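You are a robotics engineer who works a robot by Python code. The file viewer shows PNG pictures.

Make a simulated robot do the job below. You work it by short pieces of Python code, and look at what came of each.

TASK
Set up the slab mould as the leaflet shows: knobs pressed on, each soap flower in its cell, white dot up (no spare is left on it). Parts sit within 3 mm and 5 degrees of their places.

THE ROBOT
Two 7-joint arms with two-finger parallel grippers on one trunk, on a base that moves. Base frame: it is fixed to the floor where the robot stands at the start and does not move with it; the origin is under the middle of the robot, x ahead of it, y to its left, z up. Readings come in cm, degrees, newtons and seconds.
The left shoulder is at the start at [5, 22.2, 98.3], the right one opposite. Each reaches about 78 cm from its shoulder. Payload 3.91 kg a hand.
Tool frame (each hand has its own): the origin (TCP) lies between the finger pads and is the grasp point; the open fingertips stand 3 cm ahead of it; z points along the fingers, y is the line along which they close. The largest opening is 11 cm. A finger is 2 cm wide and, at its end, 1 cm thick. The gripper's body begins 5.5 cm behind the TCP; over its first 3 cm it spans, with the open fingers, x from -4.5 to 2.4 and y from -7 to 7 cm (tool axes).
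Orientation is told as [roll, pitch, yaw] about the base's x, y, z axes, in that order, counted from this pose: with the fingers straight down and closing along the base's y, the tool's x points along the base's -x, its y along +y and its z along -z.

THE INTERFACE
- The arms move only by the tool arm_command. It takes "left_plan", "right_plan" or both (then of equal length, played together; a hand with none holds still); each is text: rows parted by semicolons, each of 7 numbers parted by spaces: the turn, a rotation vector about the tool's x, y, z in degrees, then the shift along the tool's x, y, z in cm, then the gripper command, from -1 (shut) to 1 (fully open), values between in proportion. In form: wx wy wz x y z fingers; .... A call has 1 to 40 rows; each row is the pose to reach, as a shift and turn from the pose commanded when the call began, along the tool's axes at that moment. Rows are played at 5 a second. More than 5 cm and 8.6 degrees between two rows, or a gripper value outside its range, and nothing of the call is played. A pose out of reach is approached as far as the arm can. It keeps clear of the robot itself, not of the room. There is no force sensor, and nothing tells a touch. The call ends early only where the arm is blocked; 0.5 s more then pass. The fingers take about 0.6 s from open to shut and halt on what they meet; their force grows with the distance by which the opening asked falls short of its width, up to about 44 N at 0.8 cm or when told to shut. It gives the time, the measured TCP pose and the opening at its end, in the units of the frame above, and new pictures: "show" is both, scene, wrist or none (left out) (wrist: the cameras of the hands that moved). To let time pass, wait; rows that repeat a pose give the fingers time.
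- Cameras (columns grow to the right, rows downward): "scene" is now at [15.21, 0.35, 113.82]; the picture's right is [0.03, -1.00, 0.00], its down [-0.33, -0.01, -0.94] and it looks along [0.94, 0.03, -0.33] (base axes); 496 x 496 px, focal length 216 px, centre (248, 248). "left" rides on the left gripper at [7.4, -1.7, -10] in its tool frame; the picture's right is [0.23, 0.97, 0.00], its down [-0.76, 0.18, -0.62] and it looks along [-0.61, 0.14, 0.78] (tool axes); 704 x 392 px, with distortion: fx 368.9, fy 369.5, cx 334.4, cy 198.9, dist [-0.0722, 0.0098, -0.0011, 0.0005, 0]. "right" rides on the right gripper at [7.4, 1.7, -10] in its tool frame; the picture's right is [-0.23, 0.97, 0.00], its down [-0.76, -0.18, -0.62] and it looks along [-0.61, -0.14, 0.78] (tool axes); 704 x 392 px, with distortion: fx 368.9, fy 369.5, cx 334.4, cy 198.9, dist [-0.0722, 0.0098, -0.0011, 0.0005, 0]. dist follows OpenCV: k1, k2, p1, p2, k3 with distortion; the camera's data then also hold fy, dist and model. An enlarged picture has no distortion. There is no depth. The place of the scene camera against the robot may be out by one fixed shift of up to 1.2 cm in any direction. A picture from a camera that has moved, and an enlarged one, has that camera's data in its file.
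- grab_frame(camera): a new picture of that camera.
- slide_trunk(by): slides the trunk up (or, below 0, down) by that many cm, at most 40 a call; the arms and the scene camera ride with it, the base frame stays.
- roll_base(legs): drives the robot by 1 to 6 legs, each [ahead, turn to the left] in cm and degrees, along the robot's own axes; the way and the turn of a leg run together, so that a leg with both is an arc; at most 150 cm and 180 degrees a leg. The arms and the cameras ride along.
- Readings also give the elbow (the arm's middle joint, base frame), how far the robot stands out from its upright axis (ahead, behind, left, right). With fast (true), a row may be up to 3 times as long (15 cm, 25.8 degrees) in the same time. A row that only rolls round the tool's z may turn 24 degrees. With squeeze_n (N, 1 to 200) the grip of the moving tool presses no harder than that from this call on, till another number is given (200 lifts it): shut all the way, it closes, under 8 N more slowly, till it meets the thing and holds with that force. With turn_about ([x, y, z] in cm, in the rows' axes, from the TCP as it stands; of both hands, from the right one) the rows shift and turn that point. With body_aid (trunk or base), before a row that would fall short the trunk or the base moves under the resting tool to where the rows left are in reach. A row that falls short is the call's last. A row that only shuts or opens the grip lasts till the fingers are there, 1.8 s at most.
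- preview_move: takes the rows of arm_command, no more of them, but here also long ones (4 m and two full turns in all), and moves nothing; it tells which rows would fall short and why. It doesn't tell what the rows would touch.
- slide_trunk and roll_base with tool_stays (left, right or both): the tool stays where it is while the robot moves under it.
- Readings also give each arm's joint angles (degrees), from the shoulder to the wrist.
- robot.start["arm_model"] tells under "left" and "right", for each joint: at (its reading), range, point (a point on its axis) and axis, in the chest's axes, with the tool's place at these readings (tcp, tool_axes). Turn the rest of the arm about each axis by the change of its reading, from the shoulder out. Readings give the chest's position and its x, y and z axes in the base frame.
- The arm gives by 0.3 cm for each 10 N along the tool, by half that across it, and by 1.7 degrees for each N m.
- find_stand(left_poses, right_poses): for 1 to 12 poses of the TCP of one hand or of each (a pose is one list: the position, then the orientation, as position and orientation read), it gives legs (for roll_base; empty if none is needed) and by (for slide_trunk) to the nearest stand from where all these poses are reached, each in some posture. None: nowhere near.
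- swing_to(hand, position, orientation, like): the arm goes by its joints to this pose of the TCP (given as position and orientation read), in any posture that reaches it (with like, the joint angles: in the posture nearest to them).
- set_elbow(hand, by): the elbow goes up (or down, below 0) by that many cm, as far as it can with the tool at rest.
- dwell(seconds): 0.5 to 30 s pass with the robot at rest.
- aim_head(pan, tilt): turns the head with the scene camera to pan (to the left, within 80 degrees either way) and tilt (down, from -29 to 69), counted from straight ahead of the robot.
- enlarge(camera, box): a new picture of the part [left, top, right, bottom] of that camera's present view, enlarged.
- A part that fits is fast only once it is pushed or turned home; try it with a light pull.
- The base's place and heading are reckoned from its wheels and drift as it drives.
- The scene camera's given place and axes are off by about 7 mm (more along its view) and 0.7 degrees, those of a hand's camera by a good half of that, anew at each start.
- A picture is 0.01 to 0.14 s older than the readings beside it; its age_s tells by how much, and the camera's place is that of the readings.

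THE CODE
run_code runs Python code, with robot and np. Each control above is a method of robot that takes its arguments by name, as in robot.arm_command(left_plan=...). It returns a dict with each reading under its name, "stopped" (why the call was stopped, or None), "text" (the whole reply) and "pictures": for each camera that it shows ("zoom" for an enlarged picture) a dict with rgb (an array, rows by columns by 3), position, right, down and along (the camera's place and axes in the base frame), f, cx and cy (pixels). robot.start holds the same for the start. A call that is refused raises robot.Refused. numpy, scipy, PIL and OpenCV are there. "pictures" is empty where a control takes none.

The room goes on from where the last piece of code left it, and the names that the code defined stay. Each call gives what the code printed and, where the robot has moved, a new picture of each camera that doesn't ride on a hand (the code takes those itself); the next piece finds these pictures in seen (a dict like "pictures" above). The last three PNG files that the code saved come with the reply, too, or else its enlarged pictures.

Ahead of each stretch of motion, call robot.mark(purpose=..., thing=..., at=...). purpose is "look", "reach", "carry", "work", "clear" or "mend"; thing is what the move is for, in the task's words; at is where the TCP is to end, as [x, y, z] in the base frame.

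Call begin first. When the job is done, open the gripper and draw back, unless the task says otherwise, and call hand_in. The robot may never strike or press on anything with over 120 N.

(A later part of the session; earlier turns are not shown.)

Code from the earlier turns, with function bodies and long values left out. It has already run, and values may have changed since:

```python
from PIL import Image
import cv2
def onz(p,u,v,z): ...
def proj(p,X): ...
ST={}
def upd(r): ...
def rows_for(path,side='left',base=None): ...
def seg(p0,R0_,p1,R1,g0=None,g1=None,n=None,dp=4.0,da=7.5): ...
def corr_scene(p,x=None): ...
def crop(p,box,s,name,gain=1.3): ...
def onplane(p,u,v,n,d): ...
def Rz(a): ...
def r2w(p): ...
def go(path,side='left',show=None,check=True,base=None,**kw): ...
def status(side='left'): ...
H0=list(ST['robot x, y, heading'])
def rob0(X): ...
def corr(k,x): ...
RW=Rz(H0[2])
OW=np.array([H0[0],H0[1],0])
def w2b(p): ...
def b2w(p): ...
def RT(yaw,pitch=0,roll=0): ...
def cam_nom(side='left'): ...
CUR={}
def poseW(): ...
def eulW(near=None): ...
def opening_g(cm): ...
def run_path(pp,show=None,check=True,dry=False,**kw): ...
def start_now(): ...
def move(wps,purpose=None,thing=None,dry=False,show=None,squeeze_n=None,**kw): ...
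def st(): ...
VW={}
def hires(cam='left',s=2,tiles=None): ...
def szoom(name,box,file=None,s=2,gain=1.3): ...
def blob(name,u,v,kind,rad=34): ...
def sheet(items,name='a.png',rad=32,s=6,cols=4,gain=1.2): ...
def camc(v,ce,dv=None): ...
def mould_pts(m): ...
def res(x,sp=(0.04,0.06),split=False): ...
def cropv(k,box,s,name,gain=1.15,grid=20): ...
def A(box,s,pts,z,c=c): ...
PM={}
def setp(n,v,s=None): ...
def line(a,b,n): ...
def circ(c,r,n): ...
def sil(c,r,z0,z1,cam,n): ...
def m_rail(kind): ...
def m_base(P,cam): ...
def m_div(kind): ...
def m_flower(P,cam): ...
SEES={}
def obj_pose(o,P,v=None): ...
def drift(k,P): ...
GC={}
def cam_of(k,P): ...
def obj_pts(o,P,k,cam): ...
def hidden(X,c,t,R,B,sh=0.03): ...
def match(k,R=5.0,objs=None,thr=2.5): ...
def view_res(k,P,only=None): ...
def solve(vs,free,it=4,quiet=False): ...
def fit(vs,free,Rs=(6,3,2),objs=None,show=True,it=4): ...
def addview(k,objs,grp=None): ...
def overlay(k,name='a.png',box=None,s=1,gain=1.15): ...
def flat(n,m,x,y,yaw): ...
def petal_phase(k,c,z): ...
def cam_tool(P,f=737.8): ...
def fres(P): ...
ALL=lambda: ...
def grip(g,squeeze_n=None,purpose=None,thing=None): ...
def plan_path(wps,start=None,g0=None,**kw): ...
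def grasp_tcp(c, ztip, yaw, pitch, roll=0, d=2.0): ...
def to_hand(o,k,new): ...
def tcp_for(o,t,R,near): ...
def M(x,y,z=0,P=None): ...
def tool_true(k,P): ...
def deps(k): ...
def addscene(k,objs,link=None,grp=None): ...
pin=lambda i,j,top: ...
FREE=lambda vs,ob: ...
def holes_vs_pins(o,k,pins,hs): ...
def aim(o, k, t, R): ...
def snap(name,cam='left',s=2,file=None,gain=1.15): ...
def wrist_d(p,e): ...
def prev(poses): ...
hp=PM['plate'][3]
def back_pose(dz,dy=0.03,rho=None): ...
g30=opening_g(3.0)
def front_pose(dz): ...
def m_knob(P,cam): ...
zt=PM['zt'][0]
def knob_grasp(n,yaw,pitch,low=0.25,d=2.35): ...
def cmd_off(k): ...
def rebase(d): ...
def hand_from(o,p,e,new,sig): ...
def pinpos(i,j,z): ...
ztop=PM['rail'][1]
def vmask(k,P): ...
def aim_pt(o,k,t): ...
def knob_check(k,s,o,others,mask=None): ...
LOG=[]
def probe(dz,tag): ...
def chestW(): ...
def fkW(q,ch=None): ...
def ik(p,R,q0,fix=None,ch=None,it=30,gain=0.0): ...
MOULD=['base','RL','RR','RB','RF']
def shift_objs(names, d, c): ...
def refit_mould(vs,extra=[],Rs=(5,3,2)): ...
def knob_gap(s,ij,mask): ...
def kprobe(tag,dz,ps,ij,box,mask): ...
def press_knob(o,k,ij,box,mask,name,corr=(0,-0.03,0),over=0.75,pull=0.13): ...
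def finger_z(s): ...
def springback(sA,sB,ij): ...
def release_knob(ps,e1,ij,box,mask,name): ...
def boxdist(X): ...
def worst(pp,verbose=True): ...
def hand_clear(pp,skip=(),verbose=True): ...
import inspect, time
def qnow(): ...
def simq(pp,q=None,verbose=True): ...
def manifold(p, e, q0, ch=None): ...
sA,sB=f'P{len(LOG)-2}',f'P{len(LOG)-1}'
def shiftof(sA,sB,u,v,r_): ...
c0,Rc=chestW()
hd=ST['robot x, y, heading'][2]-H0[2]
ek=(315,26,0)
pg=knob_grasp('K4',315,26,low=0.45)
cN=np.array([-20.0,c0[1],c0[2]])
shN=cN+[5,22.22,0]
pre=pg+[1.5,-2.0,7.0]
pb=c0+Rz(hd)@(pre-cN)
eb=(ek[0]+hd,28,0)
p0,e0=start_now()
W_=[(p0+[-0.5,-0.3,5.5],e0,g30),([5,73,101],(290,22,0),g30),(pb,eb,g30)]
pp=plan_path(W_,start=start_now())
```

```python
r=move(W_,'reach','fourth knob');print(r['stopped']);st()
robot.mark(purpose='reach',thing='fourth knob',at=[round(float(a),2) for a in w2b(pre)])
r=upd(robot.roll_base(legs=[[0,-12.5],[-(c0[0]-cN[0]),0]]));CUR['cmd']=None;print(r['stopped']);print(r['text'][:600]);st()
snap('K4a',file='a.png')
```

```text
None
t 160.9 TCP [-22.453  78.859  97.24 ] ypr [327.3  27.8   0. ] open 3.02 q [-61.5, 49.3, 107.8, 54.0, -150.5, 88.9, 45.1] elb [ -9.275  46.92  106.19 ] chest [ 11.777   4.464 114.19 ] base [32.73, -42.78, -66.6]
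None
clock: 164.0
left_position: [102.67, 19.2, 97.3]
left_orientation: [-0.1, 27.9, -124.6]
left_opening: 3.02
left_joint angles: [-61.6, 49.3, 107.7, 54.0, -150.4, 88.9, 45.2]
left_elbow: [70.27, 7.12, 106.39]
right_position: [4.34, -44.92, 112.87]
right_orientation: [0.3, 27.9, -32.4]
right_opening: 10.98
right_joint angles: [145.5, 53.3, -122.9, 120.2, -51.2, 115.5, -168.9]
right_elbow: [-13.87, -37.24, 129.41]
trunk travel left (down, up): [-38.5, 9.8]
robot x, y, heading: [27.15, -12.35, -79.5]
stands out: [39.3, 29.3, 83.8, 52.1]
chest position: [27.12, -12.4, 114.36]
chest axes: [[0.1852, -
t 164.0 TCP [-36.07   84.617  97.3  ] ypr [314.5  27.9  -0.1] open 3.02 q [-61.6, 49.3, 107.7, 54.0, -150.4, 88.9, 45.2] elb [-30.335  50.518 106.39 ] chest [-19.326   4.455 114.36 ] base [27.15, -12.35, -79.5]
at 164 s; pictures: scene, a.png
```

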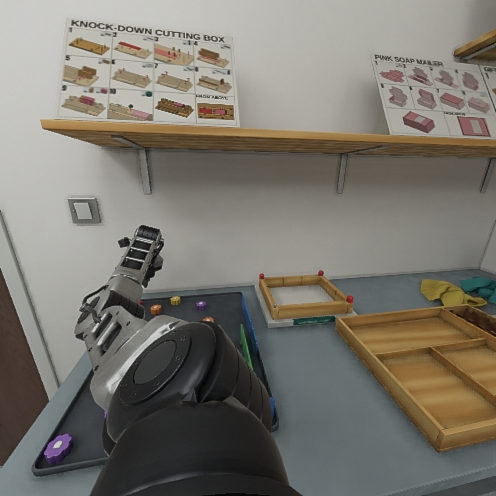

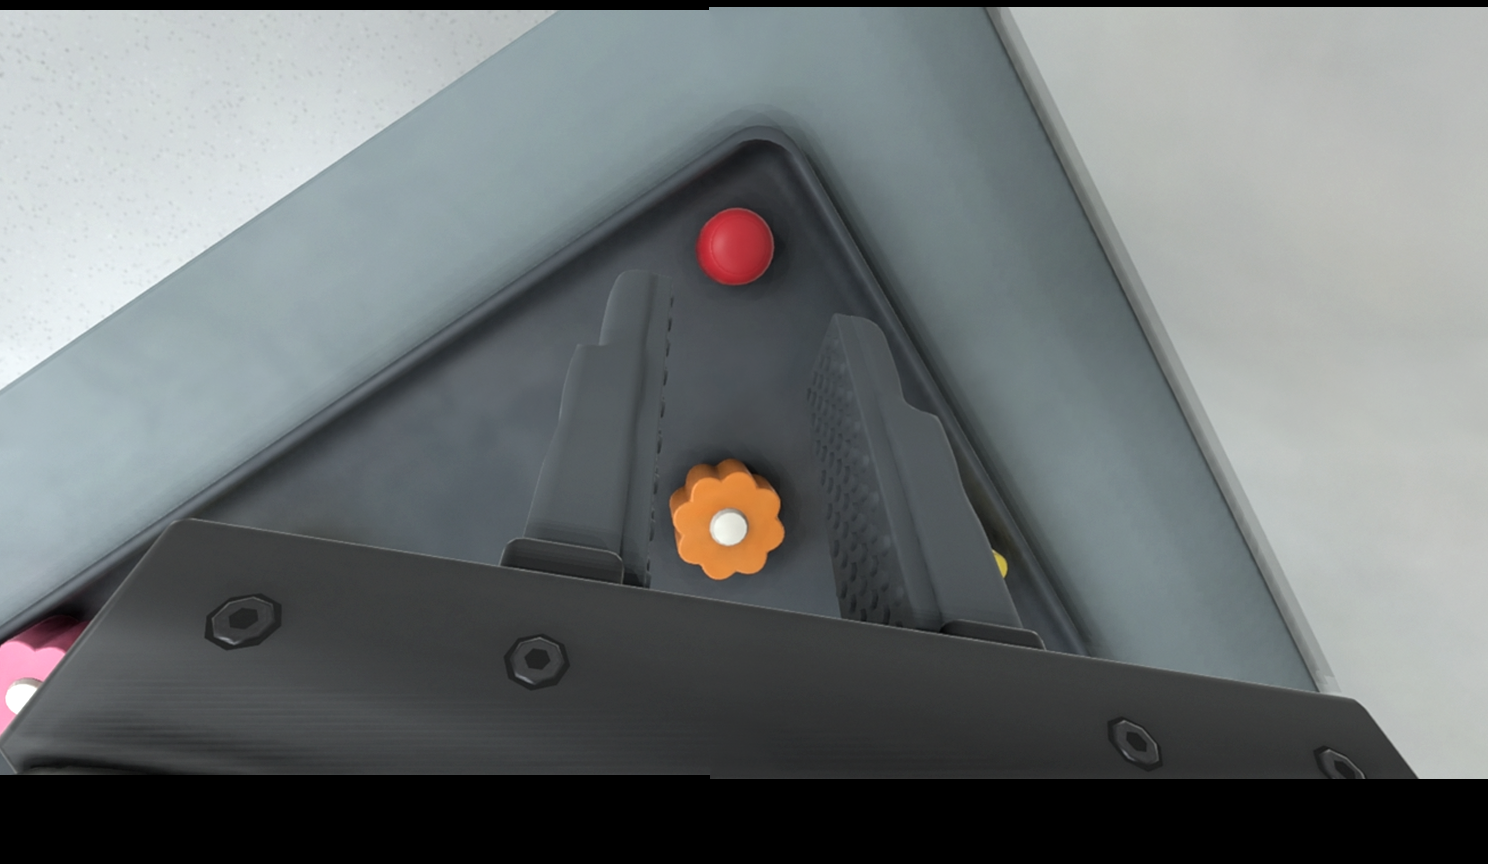

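```python
szoom('SL1',[250,240,360,350],'b.png');szoom('SL2',[125,262,265,402],'c.png')
c=cam_of('K4a',PM) if 'dvK4a' in PM else None
addview('K4a',['K4','orange3','pink1'],'g4');addscene('SL1',MOULD,None,'g4');setp('g4',np.zeros(3),[1,1,1]);GC['g4']=[-10,60,0]
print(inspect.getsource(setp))
overlay('K4a','a.png');overlay('SL1','b.png',s=2)
```

```text
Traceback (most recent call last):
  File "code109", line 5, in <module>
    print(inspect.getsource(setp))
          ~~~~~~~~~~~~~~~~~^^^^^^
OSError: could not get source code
at 164 s; pictures: b.png, c.png
```

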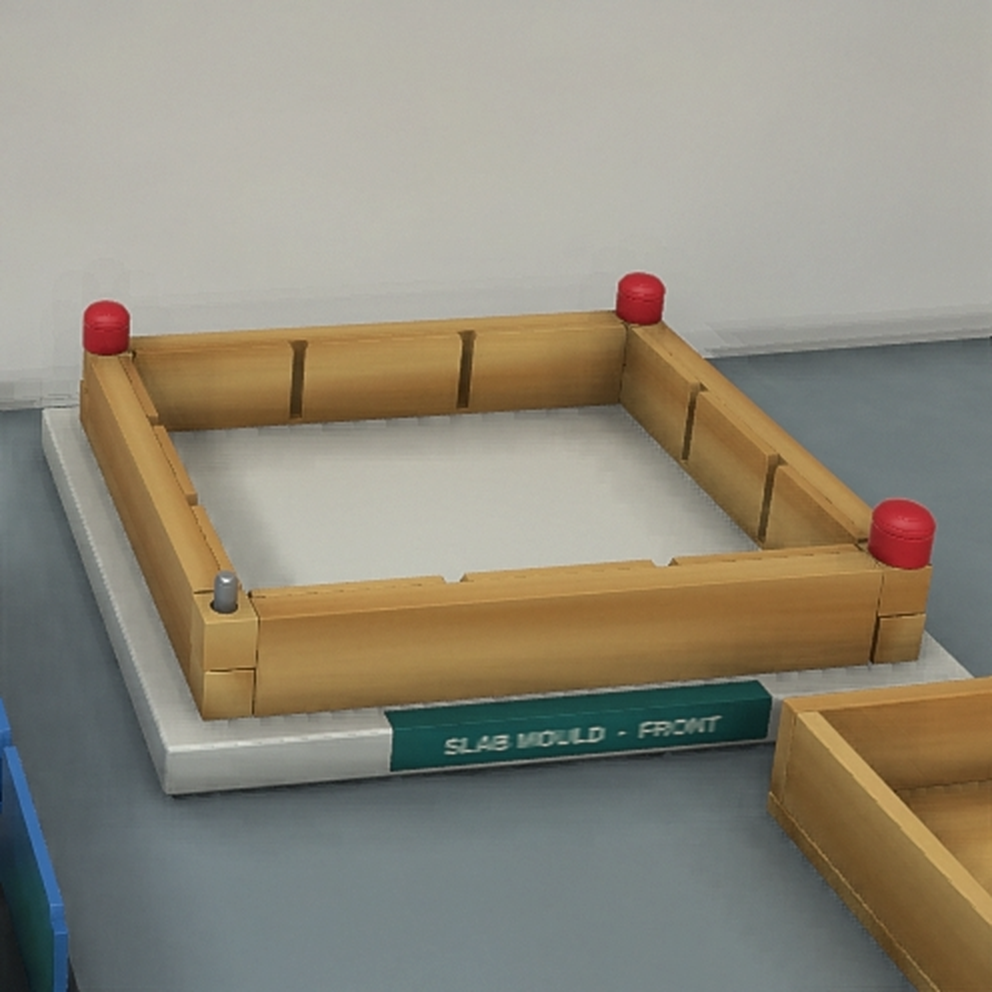

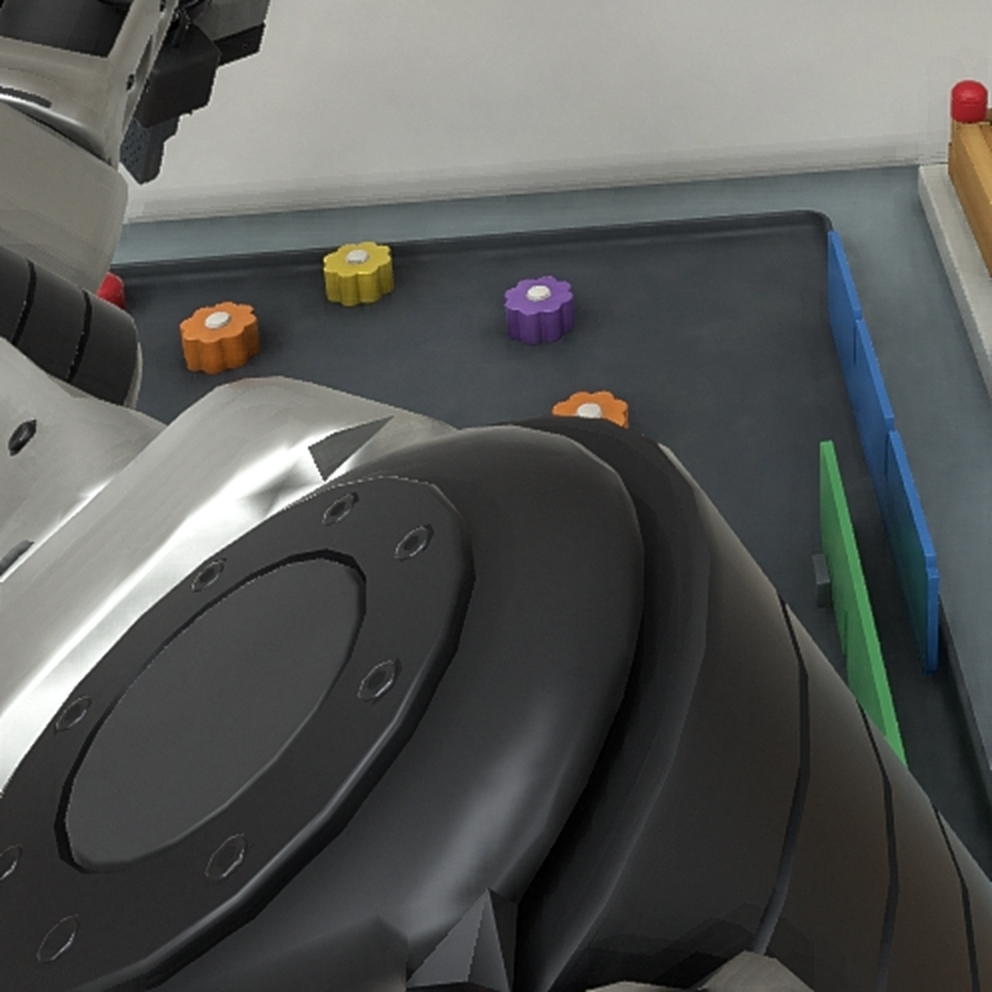

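```python
addscene('SL2',['yellow3','orange3','B2','G2'],None,'g4')
VW['SL1']['mask']=[np.array([(775,700),(992,670),(992,992),(770,992)])/2]
VW['SL2']['mask']=[np.array([(0,0),(270,0),(130,250),(165,425),(260,370),(650,425),(992,880),(992,992),(0,992)])/2]
c=cam_of('K4a',PM);print(onz(c,(736,246),zt+1.3) if True else None, PM['K4'], onz(c,(729,526),zt+1.9),PM['orange3'])
overlay('K4a','a.png');overlay('SL1','b.png',s=2)
```

```text
Traceback (most recent call last):
  File "code110", line 5, in <module>
    c=cam_of('K4a',PM);print(onz(c,(736,246),zt+1.3) if True else None, PM['K4'], onz(c,(729,526),zt+1.9),PM['orange3'])
                             ~~~^^^^^^^^^^^^^^^^^^^^
TypeError: onz() missing 1 required positional argument: 'z'
at 164 s; pictures: none, as the robot has not moved
```

```python
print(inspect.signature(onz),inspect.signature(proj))
c=cam_of('K4a',PM);a=onz(c,736,246,zt+1.3);b=onz(c,729,526,zt+1.9);print(a,PM['K4'],b,PM['orange3'])
c=cam_of('SL1',PM)
for (u,v),ij in (((106,326),(-1,1)),((641,298),(1,1)),((903,533),(1,-1))):print(onz(c,u/2,v/2,zb_+ztop+1 if 'zb_' in globals() else PM['zb'][0]+ztop+1),pinpos(*ij,ztop+1))
```

```text
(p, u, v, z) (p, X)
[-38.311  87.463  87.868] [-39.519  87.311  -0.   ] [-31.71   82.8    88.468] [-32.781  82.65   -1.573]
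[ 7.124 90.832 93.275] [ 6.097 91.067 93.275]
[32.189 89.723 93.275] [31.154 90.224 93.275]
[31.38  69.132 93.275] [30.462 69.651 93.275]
at 164 s; pictures: none, as the robot has not moved
```

```python
GC['g4']=[-10,80,0];setp('g4',[-1.08,0.12,0.55],[1,1,1])
V=['K4a','SL1','SL2'];fit(V,['g4']+['dv'+k for k in V],Rs=(10,6,3,2))
overlay('K4a','a.png');overlay('SL1','b.png',s=2);overlay('SL2','c.png',s=2)
```

```text
g4 [-1.085  0.105  0.39 ] +- [0.046 0.046 0.043]
dvK4a [-0.072 -0.078  0.102  0.016 -0.    -0.017] +- [0.046 0.045 0.019 0.056 0.068 0.046]
dvSL1 [ 0.047  0.04  -0.026 -0.005 -0.01  -0.071] +- [0.049 0.051 0.049 0.036 0.04  0.044]
dvSL2 [ 0.026  0.038 -0.024 -0.005 -0.048 -0.077] +- [0.049 0.05  0.05  0.039 0.051 0.043]
K4a K4:43/0.54 orange3:51/0.36 pink1:11/0.40
SL1 base:49/0.62 RL:101/0.16 RR:127/0.15 RB:134/0.25 RF:125/0.30
SL2 yellow3:54/0.18 orange3:53/0.20 B2:128/0.10 G2:81/0.08
at 164 s; pictures: a.png, b.png, c.png
```

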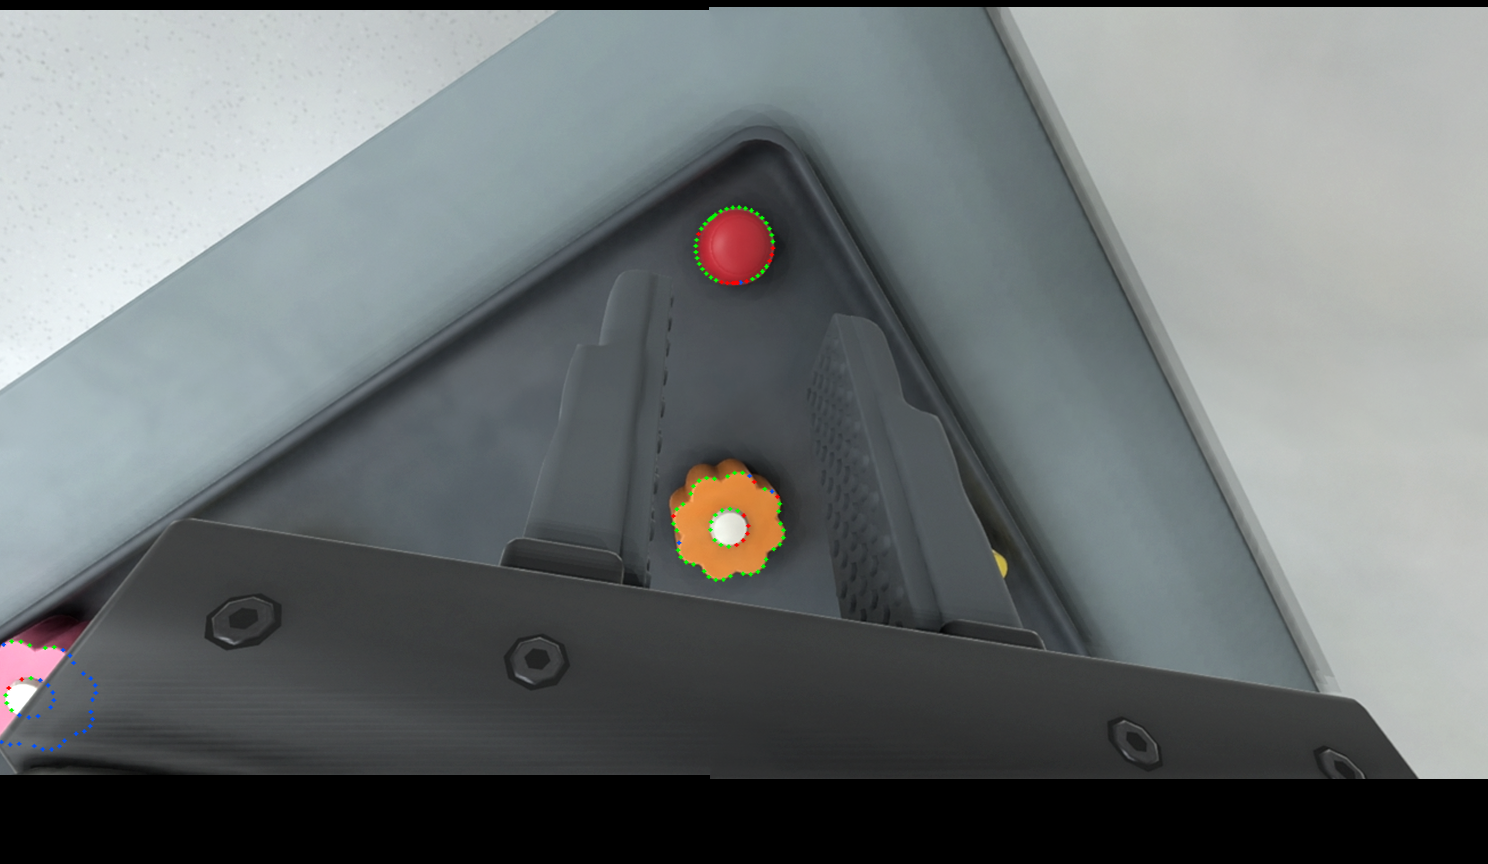

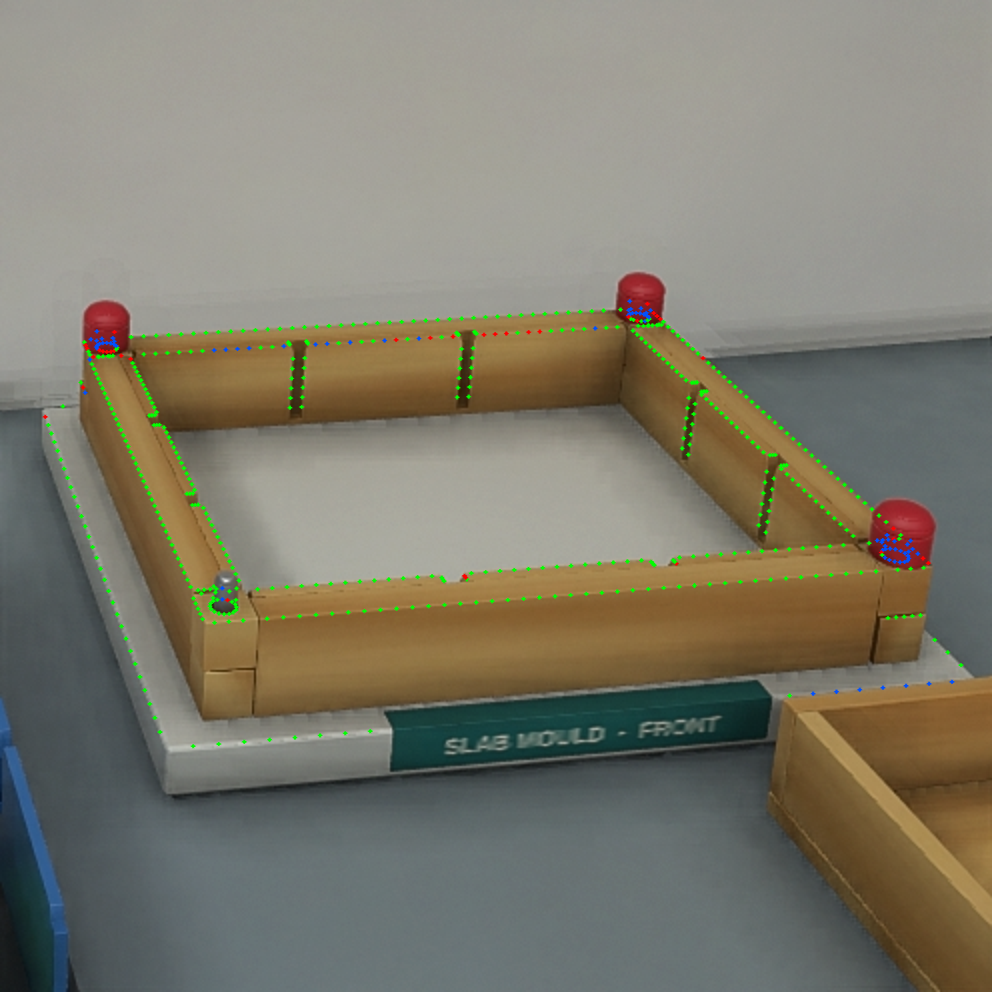

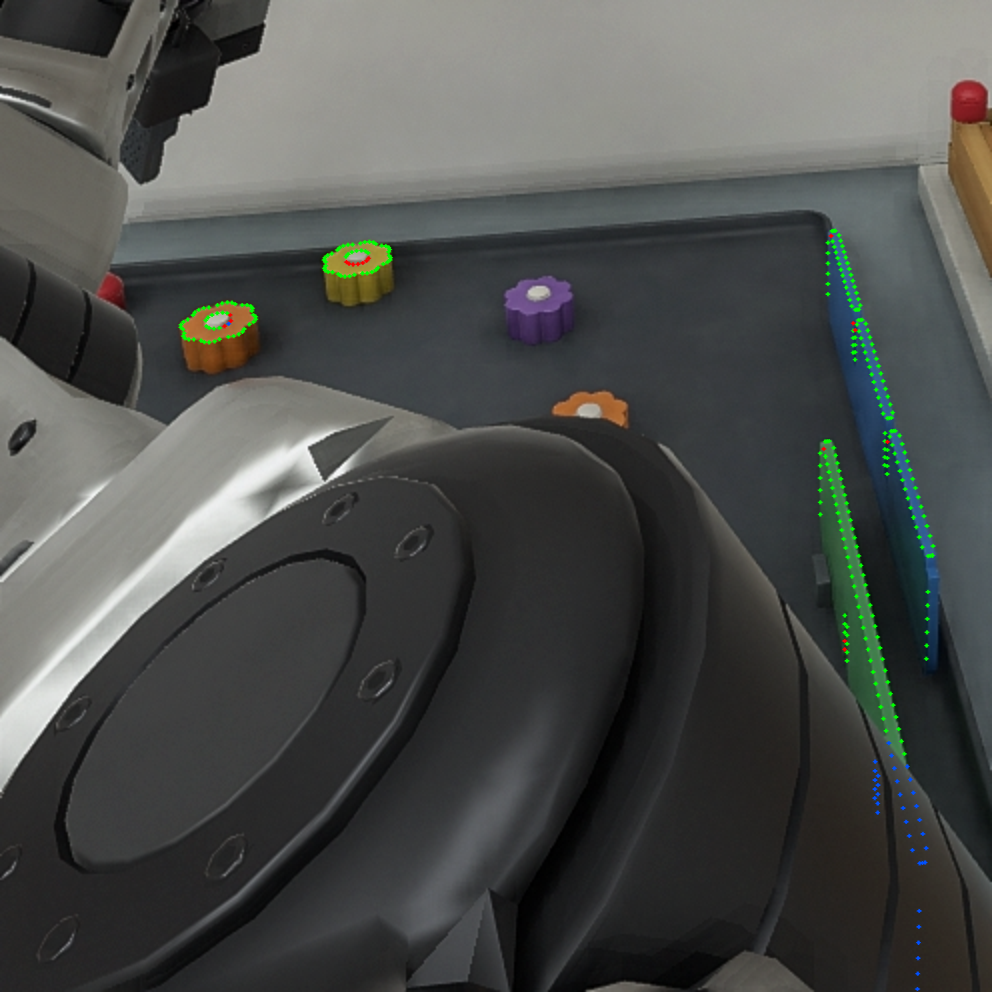

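```python
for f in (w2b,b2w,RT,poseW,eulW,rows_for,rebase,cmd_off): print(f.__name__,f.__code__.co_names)
print(H0,RW)
def reframe(g):
    global H0,RW
    d=PM[g];c=np.array(GC[g],float);R=Rz(d[2]);X=R.T@(-c-np.array([d[0],d[1],0]))+c;o=w2b(X);t=np.array([10,70,90.]);tb=w2b(t)
    H0=np.array([o[0],o[1],H0[2]-d[2]]);RW=Rz(H0[2]);CUR['cmd']=None
    print('H0',H0,'check',b2w(tb)-(R@(t-c)+c+[d[0],d[1],0]))
tp_before=tool_true('K4a',PM)[0]
reframe('g4');st();print(tp_before,poseW()[0],eulW())
```

```text
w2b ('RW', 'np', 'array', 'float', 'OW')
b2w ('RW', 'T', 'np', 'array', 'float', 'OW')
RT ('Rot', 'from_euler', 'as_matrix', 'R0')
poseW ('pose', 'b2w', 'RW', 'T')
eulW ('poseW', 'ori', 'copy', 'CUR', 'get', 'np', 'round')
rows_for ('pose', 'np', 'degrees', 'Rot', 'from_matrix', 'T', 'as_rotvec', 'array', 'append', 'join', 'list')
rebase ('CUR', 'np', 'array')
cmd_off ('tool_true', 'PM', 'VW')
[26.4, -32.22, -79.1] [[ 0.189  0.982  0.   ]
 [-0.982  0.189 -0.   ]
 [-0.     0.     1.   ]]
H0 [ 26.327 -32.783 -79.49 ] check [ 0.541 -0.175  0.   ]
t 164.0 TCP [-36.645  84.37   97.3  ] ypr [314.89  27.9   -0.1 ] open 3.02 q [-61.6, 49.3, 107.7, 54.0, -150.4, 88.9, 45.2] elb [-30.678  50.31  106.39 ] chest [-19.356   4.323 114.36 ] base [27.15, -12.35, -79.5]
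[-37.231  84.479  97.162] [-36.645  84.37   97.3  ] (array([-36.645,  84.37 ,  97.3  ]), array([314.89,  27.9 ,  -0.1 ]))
at 164 s; pictures: none, as the robot has not moved
```

```python
print(OW);OW=np.array([H0[0],H0[1],0.])
def reframe(g):
    global H0,RW,OW
    d=PM[g];c=np.array(GC[g],float);R=Rz(d[2]);X=R.T@(-c-np.array([d[0],d[1],0]))+c;o=w2b(X);t=np.array([10,70,90.]);tb=w2b(t)
    H0=np.array([o[0],o[1],H0[2]-d[2]]);RW=Rz(H0[2]);OW=np.array([o[0],o[1],0.]);CUR['cmd']=None
    print('H0',H0,'check',b2w(tb)-(R@(t-c)+c+[d[0],d[1],0]))
st();print(tp_before)
fit(['K4a'],['K4'],Rs=(4,3,2))
c=cam_of('K4a',PM)
# top view rectified at rim height and at floor height
def rectify(k,cx,cy,z,half=6,ppc=70,gain=2.0):
    c=cam_of(k,PM);xs=np.arange(-half,half,1/ppc);X,Y=np.meshgrid(cx+xs,cy-xs);q=proj(c,np.stack([X.ravel(),Y.ravel(),np.full(X.size,z)],1))-0.5
    im=cv2.remap(VW[k]['rgb'],q[:,0].reshape(X.shape).astype(np.float32),q[:,1].reshape(X.shape).astype(np.float32),cv2.INTER_CUBIC)
    im=np.clip(im*gain,0,255).astype(np.uint8).copy();return im,lambda P:(int(round((P[0]-cx+half)*ppc)),int(round((cy+half-P[1])*ppc)))
im,tp_=rectify('K4a',*PM['K4'][:2],zt+0.9,half=5,ppc=80,gain=2.2)
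ek=(318,26,0);pg=knob_grasp('K4',318,26,low=0.45);R=RT(*ek);print(pg,wrist_d(pg,ek))
for sg in(1,-1):
    P=[pg+R@[x,sg*y,3] for x,y in((-1,1.3),(1,1.3),(1,2.3),(-1,2.3))];print(np.array(P)-[PM['K4'][0],PM['K4'][1],zt])
    cv2.polylines(im,[np.array([tp_(p) for p in P])],True,(0,255,0),1)
for i in range(-4,5):
    cv2.line(im,tp_((PM['K4'][0]+i,PM['K4'][1]-0.1)),tp_((PM['K4'][0]+i,PM['K4'][1]+0.1)),(255,255,0),1);cv2.line(im,tp_((PM['K4'][0]-0.1,PM['K4'][1]+i)),tp_((PM['K4'][0]+0.1,PM['K4'][1]+i)),(255,255,0),1)
Image.fromarray(im).save('a.png')
```

```text
[ 26.4  -32.22   0.  ]
t 164.0 TCP [-37.186  84.545  97.3  ] ypr [314.89  27.9   -0.1 ] open 3.02 q [-61.6, 49.3, 107.7, 54.0, -150.4, 88.9, 45.2] elb [-31.218  50.485 106.39 ] chest [-19.897   4.498 114.36 ] base [27.15, -12.35, -79.5]
[-37.231  84.479  97.162]
K4 [-39.488  87.307  -0.   ] +- [0.011 0.01  0.01 ]
[-38.723  86.618  90.153] 57.56307478963794
[[ 1.326  0.555  0.45 ]
 [-0.01   1.758  1.327]
 [ 0.659  2.501  1.327]
 [ 1.995  1.298  0.45 ]]
[[-0.414 -1.377  0.45 ]
 [-1.75  -0.174  1.327]
 [-2.419 -0.917  1.327]
 [-1.083 -2.12   0.45 ]]
at 164 s; pictures: a.png
```

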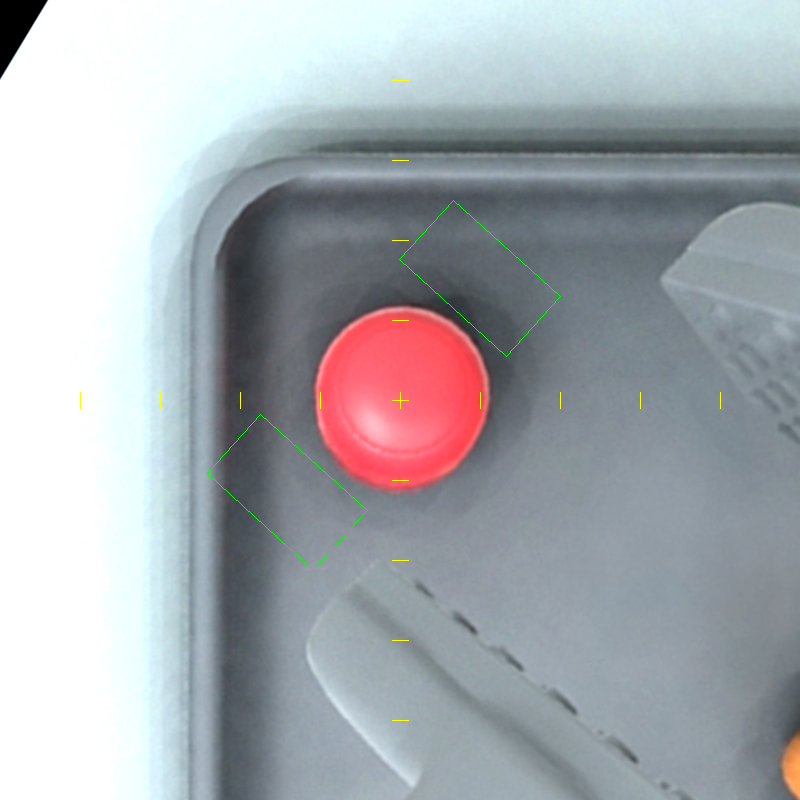

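```python
g26=opening_g(2.6);print(g26,g30)
ek=(319,26,0);pg=knob_grasp('K4',319,26,low=0.42);off=tool_true('K4a',PM)[0]-poseW()[0];print(off,wrist_d(pg,ek))
W_=[(pg+[0.25,-0.25,2.2],ek,g26)];print(move(W_+[(pg,ek,g26)],dry=True))
r=move(W_,'reach','fourth knob');st()
snap('K4b');addview('K4b',['K4','orange3','yellow3']);fit(['K4b'],['dvK4b'],Rs=(10,6,3,2));print(cmd_off('K4b'));overlay('K4b','a.png')
```

```text
-0.5272727272727273 -0.4545454545454546
[-0.045 -0.066 -0.138] 57.649260346632275
(4, 'every row is in reach')
t 165.1 TCP [-38.555  86.375  92.13 ] ypr [318.99  26.1    0.1 ] open 2.65 q [-60.0, 55.7, 104.6, 34.8, -150.5, 78.2, 45.1] elb [-28.674  52.138 107.03 ] chest [-19.928   4.494 114.36 ] base [26.77, -12.67, -79.1]
dvK4b [-0.073 -0.08  -0.13  -0.006 -0.002  0.004] +- [0.012 0.01  0.051 0.069 0.069 0.07 ]
[-0.096 -0.066 -0.281]
K4b K4:44/0.68
at 165 s; pictures: scene, a.png
```

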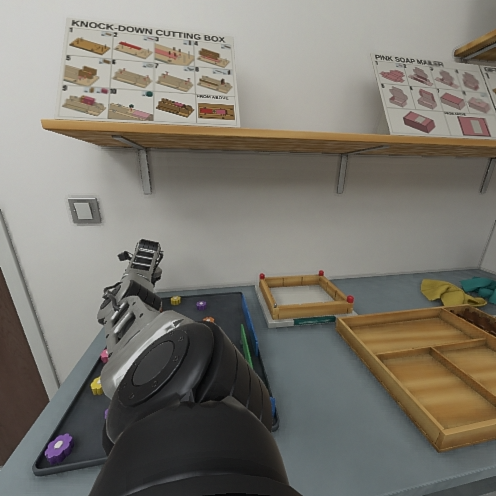

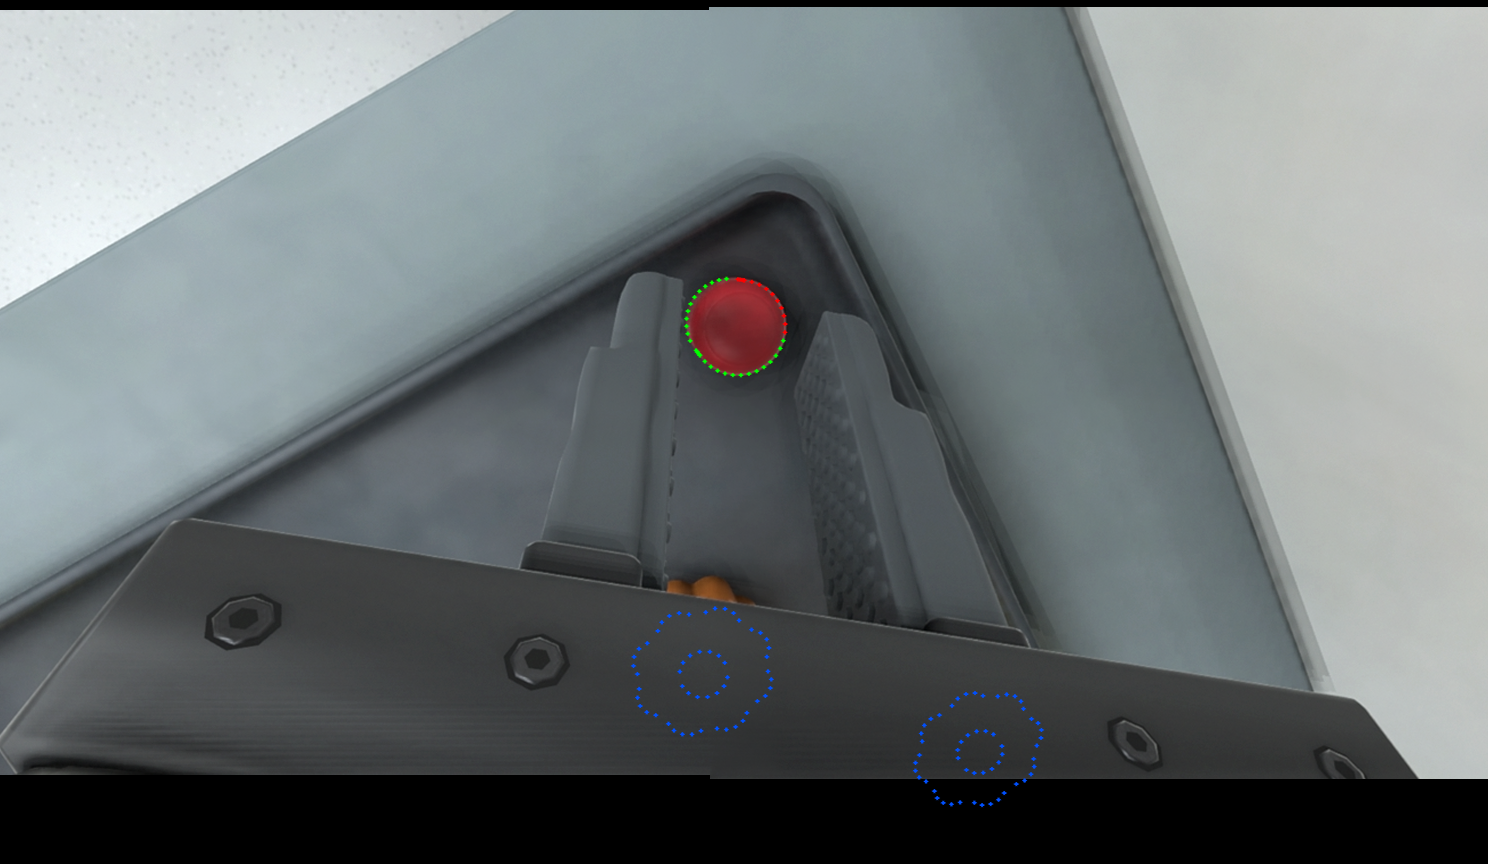

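```python
CUR['cmd']=(CUR['cmd'][0]+np.array([-0.09,-0.06,-0.17]),CUR['cmd'][1])
r=move([(pg,ek,g26)],'reach','fourth knob');st()
r=grip(-1,squeeze_n=200);st()
hand_from('K4',pg,ek,'hK4',[.15,.1,.2,.6,1.5,.01]);print(PM['hK4'])
snap('K4g',file='a.png')
yk=250;pt,et=tcp_for('hK4',pinpos(-1,-1,hp+0.35),Rz(yk),yk);print(pt,et,wrist_d(pt,et))
p0,e0=start_now()
W_=[(p0+[1.2,-1.2,8],(317,27,0),-1),([-12,79,100],(280,26,0),-1),(pt+[-2,0.5,3.5],et,-1),(pt,et,-1)]
pp=plan_path(W_,start=start_now());o=simq(pp);worst(pp);hand_clear(pp);print(move(W_,dry=True))
```

```text
t 165.8 TCP [-38.706  86.769  90.18 ] ypr [319.09  26.1    0.1 ] open 2.65 q [-58.4, 57.0, 102.5, 29.6, -150.3, 73.9, 44.3] elb [-27.861  52.465 106.84 ] chest [-19.928   4.494 114.36 ] base [26.77, -12.68, -79.1]
t 166.4 TCP [-38.694  86.777  90.2  ] ypr [318.99  26.1    0.1 ] open 2.02 q [-58.3, 57.0, 102.5, 29.7, -150.3, 73.9, 44.3] elb [-27.861  52.465 106.84 ] chest [-19.928   4.494 114.36 ] base [26.77, -12.68, -79.1]
[  0.632   0.     -3.647  -0.    -26.      0.   ]
[ 5.052 69.526 97.399] [250.  26.   0.] 38.99176073897755
[-38.4  86.3  92.3] [ -60.   55.  103.   37. -150.   79.   46.] elb [-28.9  52.1 106.9] 0.01
[-37.7  85.7  96.1] [ -63.   53.  107.   45. -149.   85.   46.] elb [-30.   51.6 107.5] 0.01
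[-34.8  84.8  98.3] [ -62.   51.  107.   56. -148.   91.   46.] elb [-30.8  50.9 106.8] 0.02
[-30.9  83.8  98.6] [ -59.   49.  103.   66. -147.   95.   47.] elb [-31.   50.4 105.6] 0.01
[-27.   82.8  98.9] [ -57.   48.  100.   73. -145.   98.   47.] elb [-30.8  50.2 104.8] 0.0
[-23.2  81.8  99.2] [ -55.   49.   97.   79. -143.  100.   48.] elb [-30.3  50.3 104.3] 0.0
[-19.3  80.8  99.5] [ -54.   50.   94.   84. -141.  101.   48.] elb [-29.7  50.6 104. ] 0.0
[-15.4  79.9  99.7] [ -53.   51.   91.   87. -139.  102.   48.] elb [-28.8  51.1 104. ] 0.0
[-11.6  78.6 100. ] [ -51.   53.   88.   91. -137.  102.   48.] elb [-28.   51.6 104.1] 0.0
[ -8.1  76.7 100.2] [ -50.   54.   85.   95. -134.  103.   48.] elb [-27.4  51.9 104. ] 0.0
[ -4.7  74.6 100.4] [ -49.   55.   82.  100. -132.  103.   48.] elb [-26.7  52.2 104.1] 0.0
[ -1.2  72.6 100.6] [ -48.   57.   79.  103. -129.  102.   48.] elb [-25.8  52.8 104.5] 0.0
[  2.2  70.6 100.6] [ -47.   60.   75.  105. -127.  101.   48.] elb [-24.6  53.4 105.1] 0.0
[ 4.3 69.7 98.7] [ -47.   61.   70.  105. -126.   97.   51.] elb [-24.1  53.7 105.2] 0.0
[ 5.1 69.5 97.4] [ -47.   61.   67.  105. -127.   95.   52.] elb [-24.   53.7 105.2] 0.0
worst elbow clearance (-4.6, 'G2', 14, array([-6.8, 45.2, 92.5]))
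hand body clearance (6.0, 'wall', 0)
(15, 'every row is in reach')
at 166 s; pictures: scene, a.png
```

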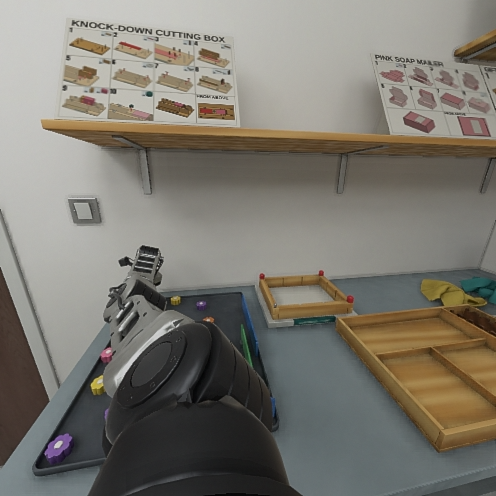

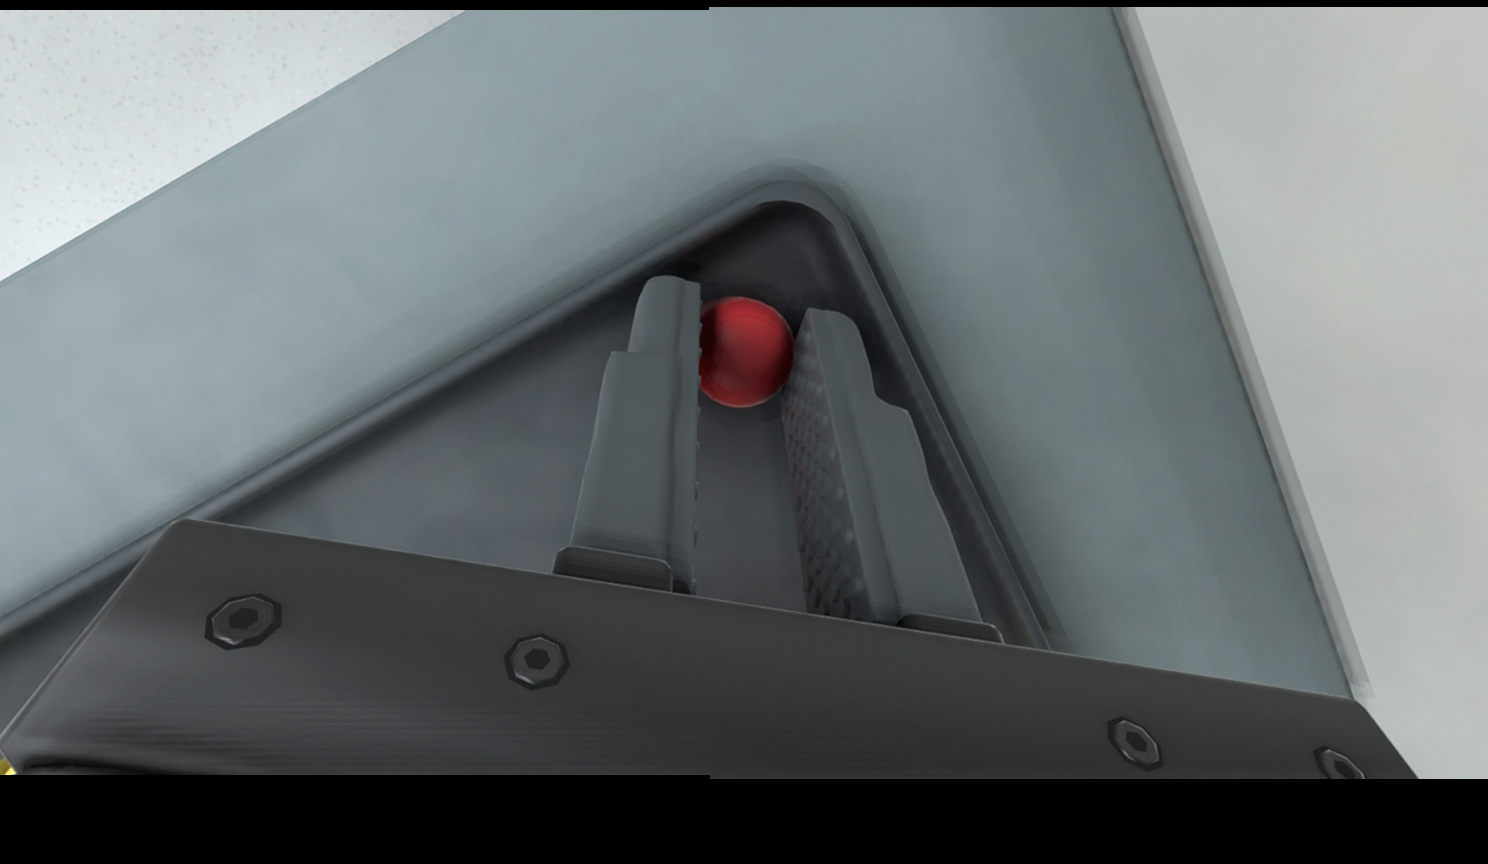

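```python
r=move(W_,'carry','fourth knob');print(r['stopped']);st()
BOXFL=[240,258,323,341]
snap('K4c',file='a.png');szoom('SM1',BOXFL,'b.png')
```

```text
None
t 169.9 TCP [ 5.084 69.634 97.72 ] ypr [249.89  26.    -0.2 ] open 2.02 q [-46.0, 61.1, 67.2, 104.3, -127.4, 95.4, 51.4] elb [-24.053  53.529 105.18 ] chest [-19.998   4.446 114.25 ] base [26.77, -12.68, -79.1]
at 170 s; pictures: scene, a.png, b.png
```

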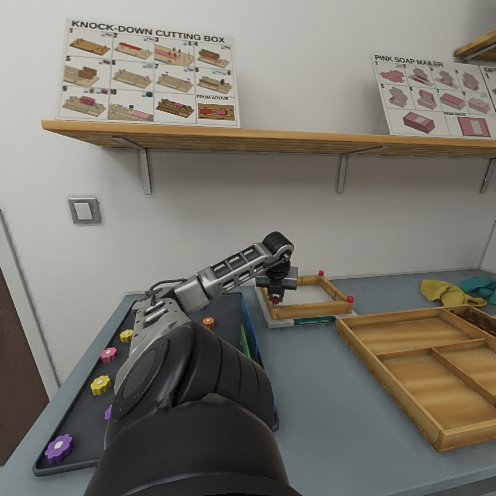

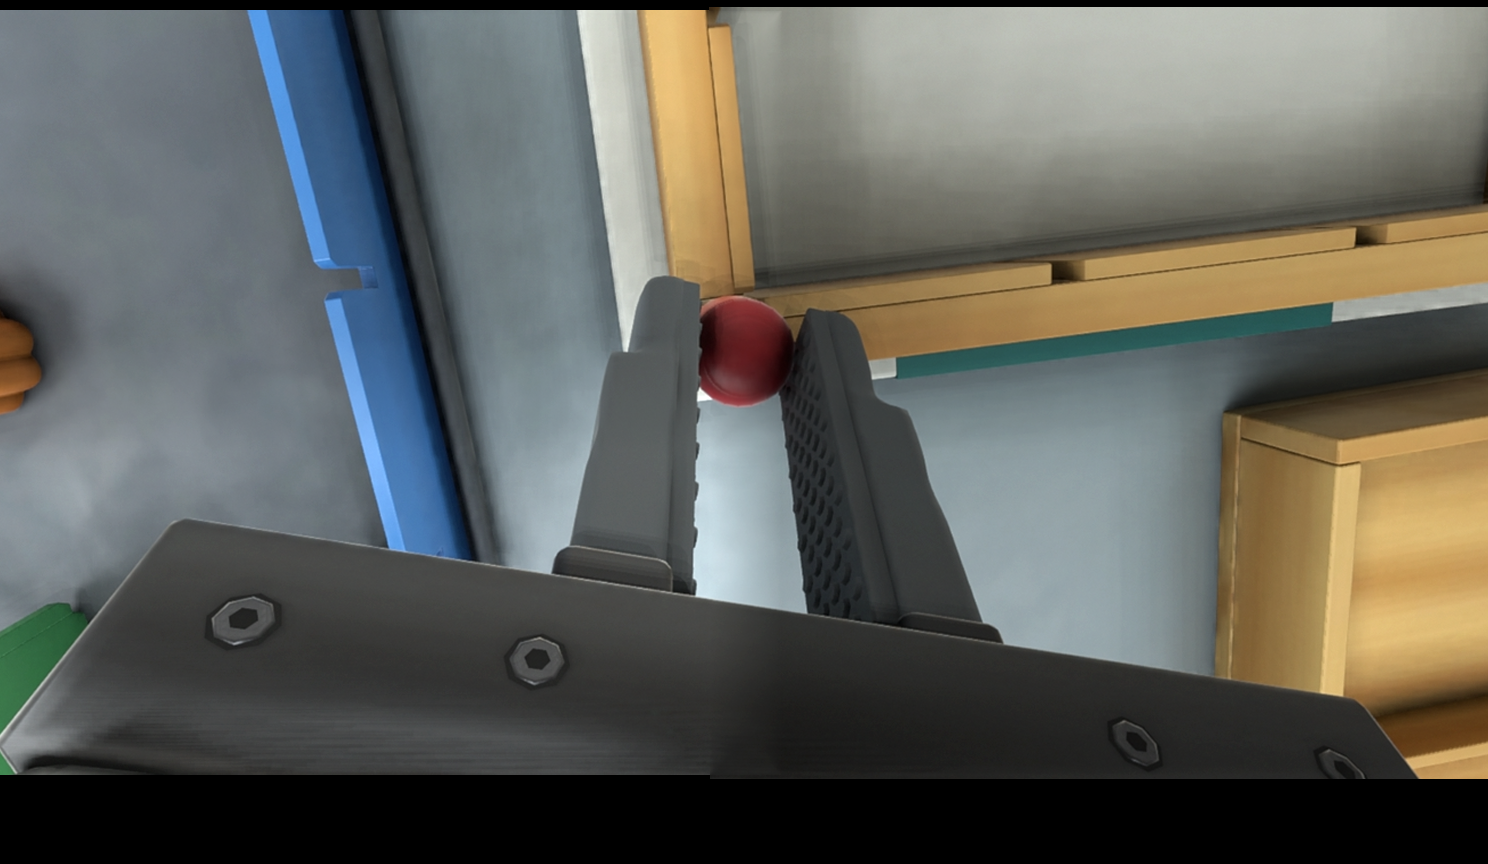

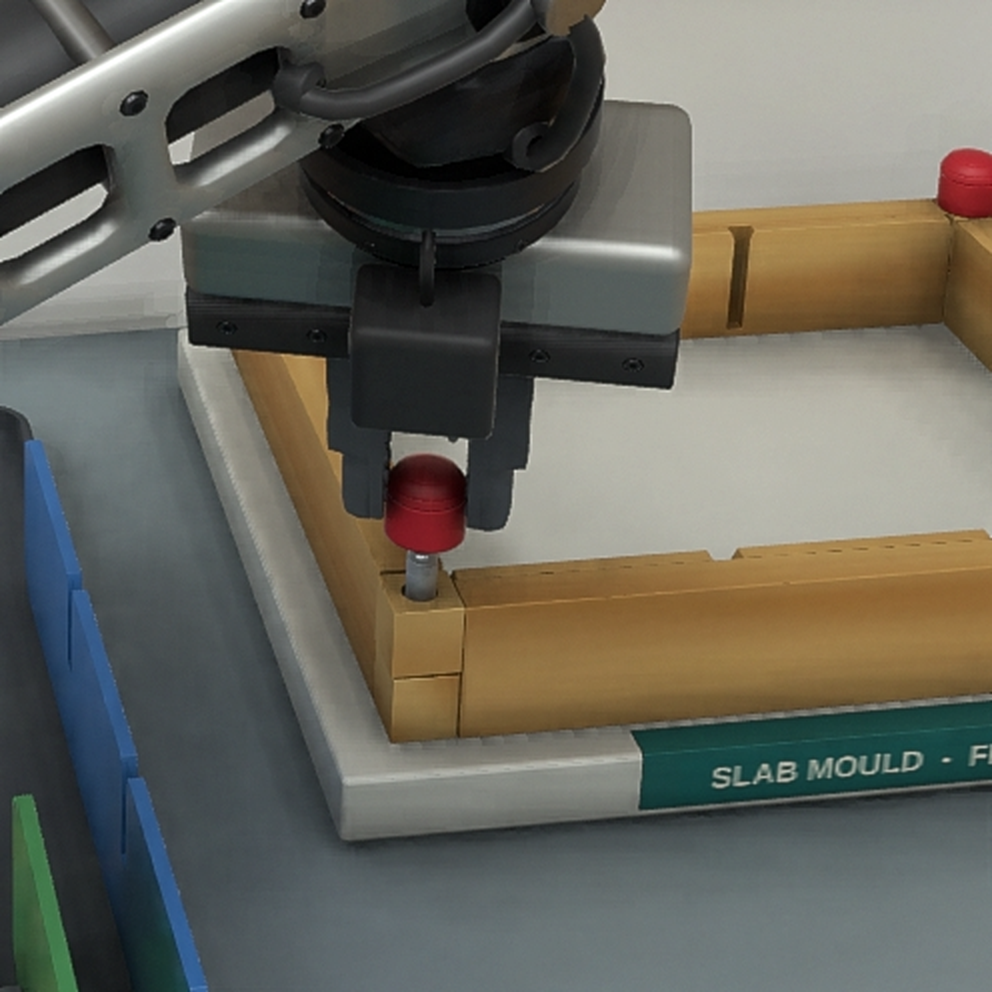

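```python
addview('K4c',['hK4','RF','RL','base']);addscene('SM1',['hK4','RB','RL','RF','base'],'K4c')
mFL=[np.array([(0,0),(610,0),(700,100),(680,392),(540,385),(515,535),(466,535),(466,442),(388,442),(386,522),(338,522),(322,360),(182,350),(175,245),(0,335)])/2]
VW['SM1']['mask']=mFL
VW['K4c']['mask']=[]
fit(['K4c'],['dvK4c'],Rs=(14,8,4,3),objs=['RF','RL','base']);fit(['SM1'],['dvSM1'],Rs=(8,5,3),objs=['RB','RL','RF','base'])
fit(['K4c','SM1'],['dvK4c','dvSM1','hK4'],Rs=(8,5,3,2))
t,R=obj_pose('hK4',PM,'K4c');print('knob',t-pinpos(-1,-1,hp),R[:,2],cmd_off('K4c'))
refit_mould(['K4c','SM1'],extra=['hK4'],Rs=(8,5,3,2))
t,R=obj_pose('hK4',PM,'K4c');print('knob',t-pinpos(-1,-1,hp),R[:,2],cmd_off('K4c'),PM['dvK4c'],PM['dvSM1'],PM['hK4'])
overlay('K4c','a.png');overlay('SM1','b.png',box=(160,200,270,350),s=7)
```

```text
dvK4c [-0.11  -0.115 -0.021  0.034  0.022 -0.042] +- [0.008 0.011 0.018 0.067 0.053 0.037]
dvSM1 [ 0.002  0.01  -0.03   0.004 -0.042 -0.044] +- [0.044 0.048 0.05  0.039 0.046 0.034]
dvK4c [-0.115 -0.125 -0.014  0.02   0.023 -0.087] +- [0.008 0.011 0.018 0.067 0.052 0.039]
dvSM1 [ 0.     0.009 -0.018  0.002 -0.028 -0.051] +- [0.042 0.047 0.049 0.038 0.046 0.033]
hK4 [  0.625  -0.004  -3.602   0.207 -26.16    0.   ] +- [0.014 0.016 0.023 0.538 0.509 0.01 ]
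knob [0.049 0.022 0.468] [-0.003  0.004  1.   ] [0.052 0.032 0.075]
mould moved by [0.06  0.09  0.073]
knob [0.048 0.042 0.456] [-0.003  0.003  1.   ] [0.125 0.124 0.064] [-0.041 -0.033 -0.025  0.047  0.012  0.003] [ 0.039  0.03  -0.005  0.011 -0.048 -0.042] [  0.626  -0.006  -3.603   0.182 -26.166   0.   ]
K4c hK4:23/0.39 RF:64/1.11 RL:30/0.30 base:17/0.23
SM1 hK4:27/0.52 RB:55/0.47 RL:22/0.21 RF:81/0.35 base:46/0.82
at 170 s; pictures: a.png, b.png
```

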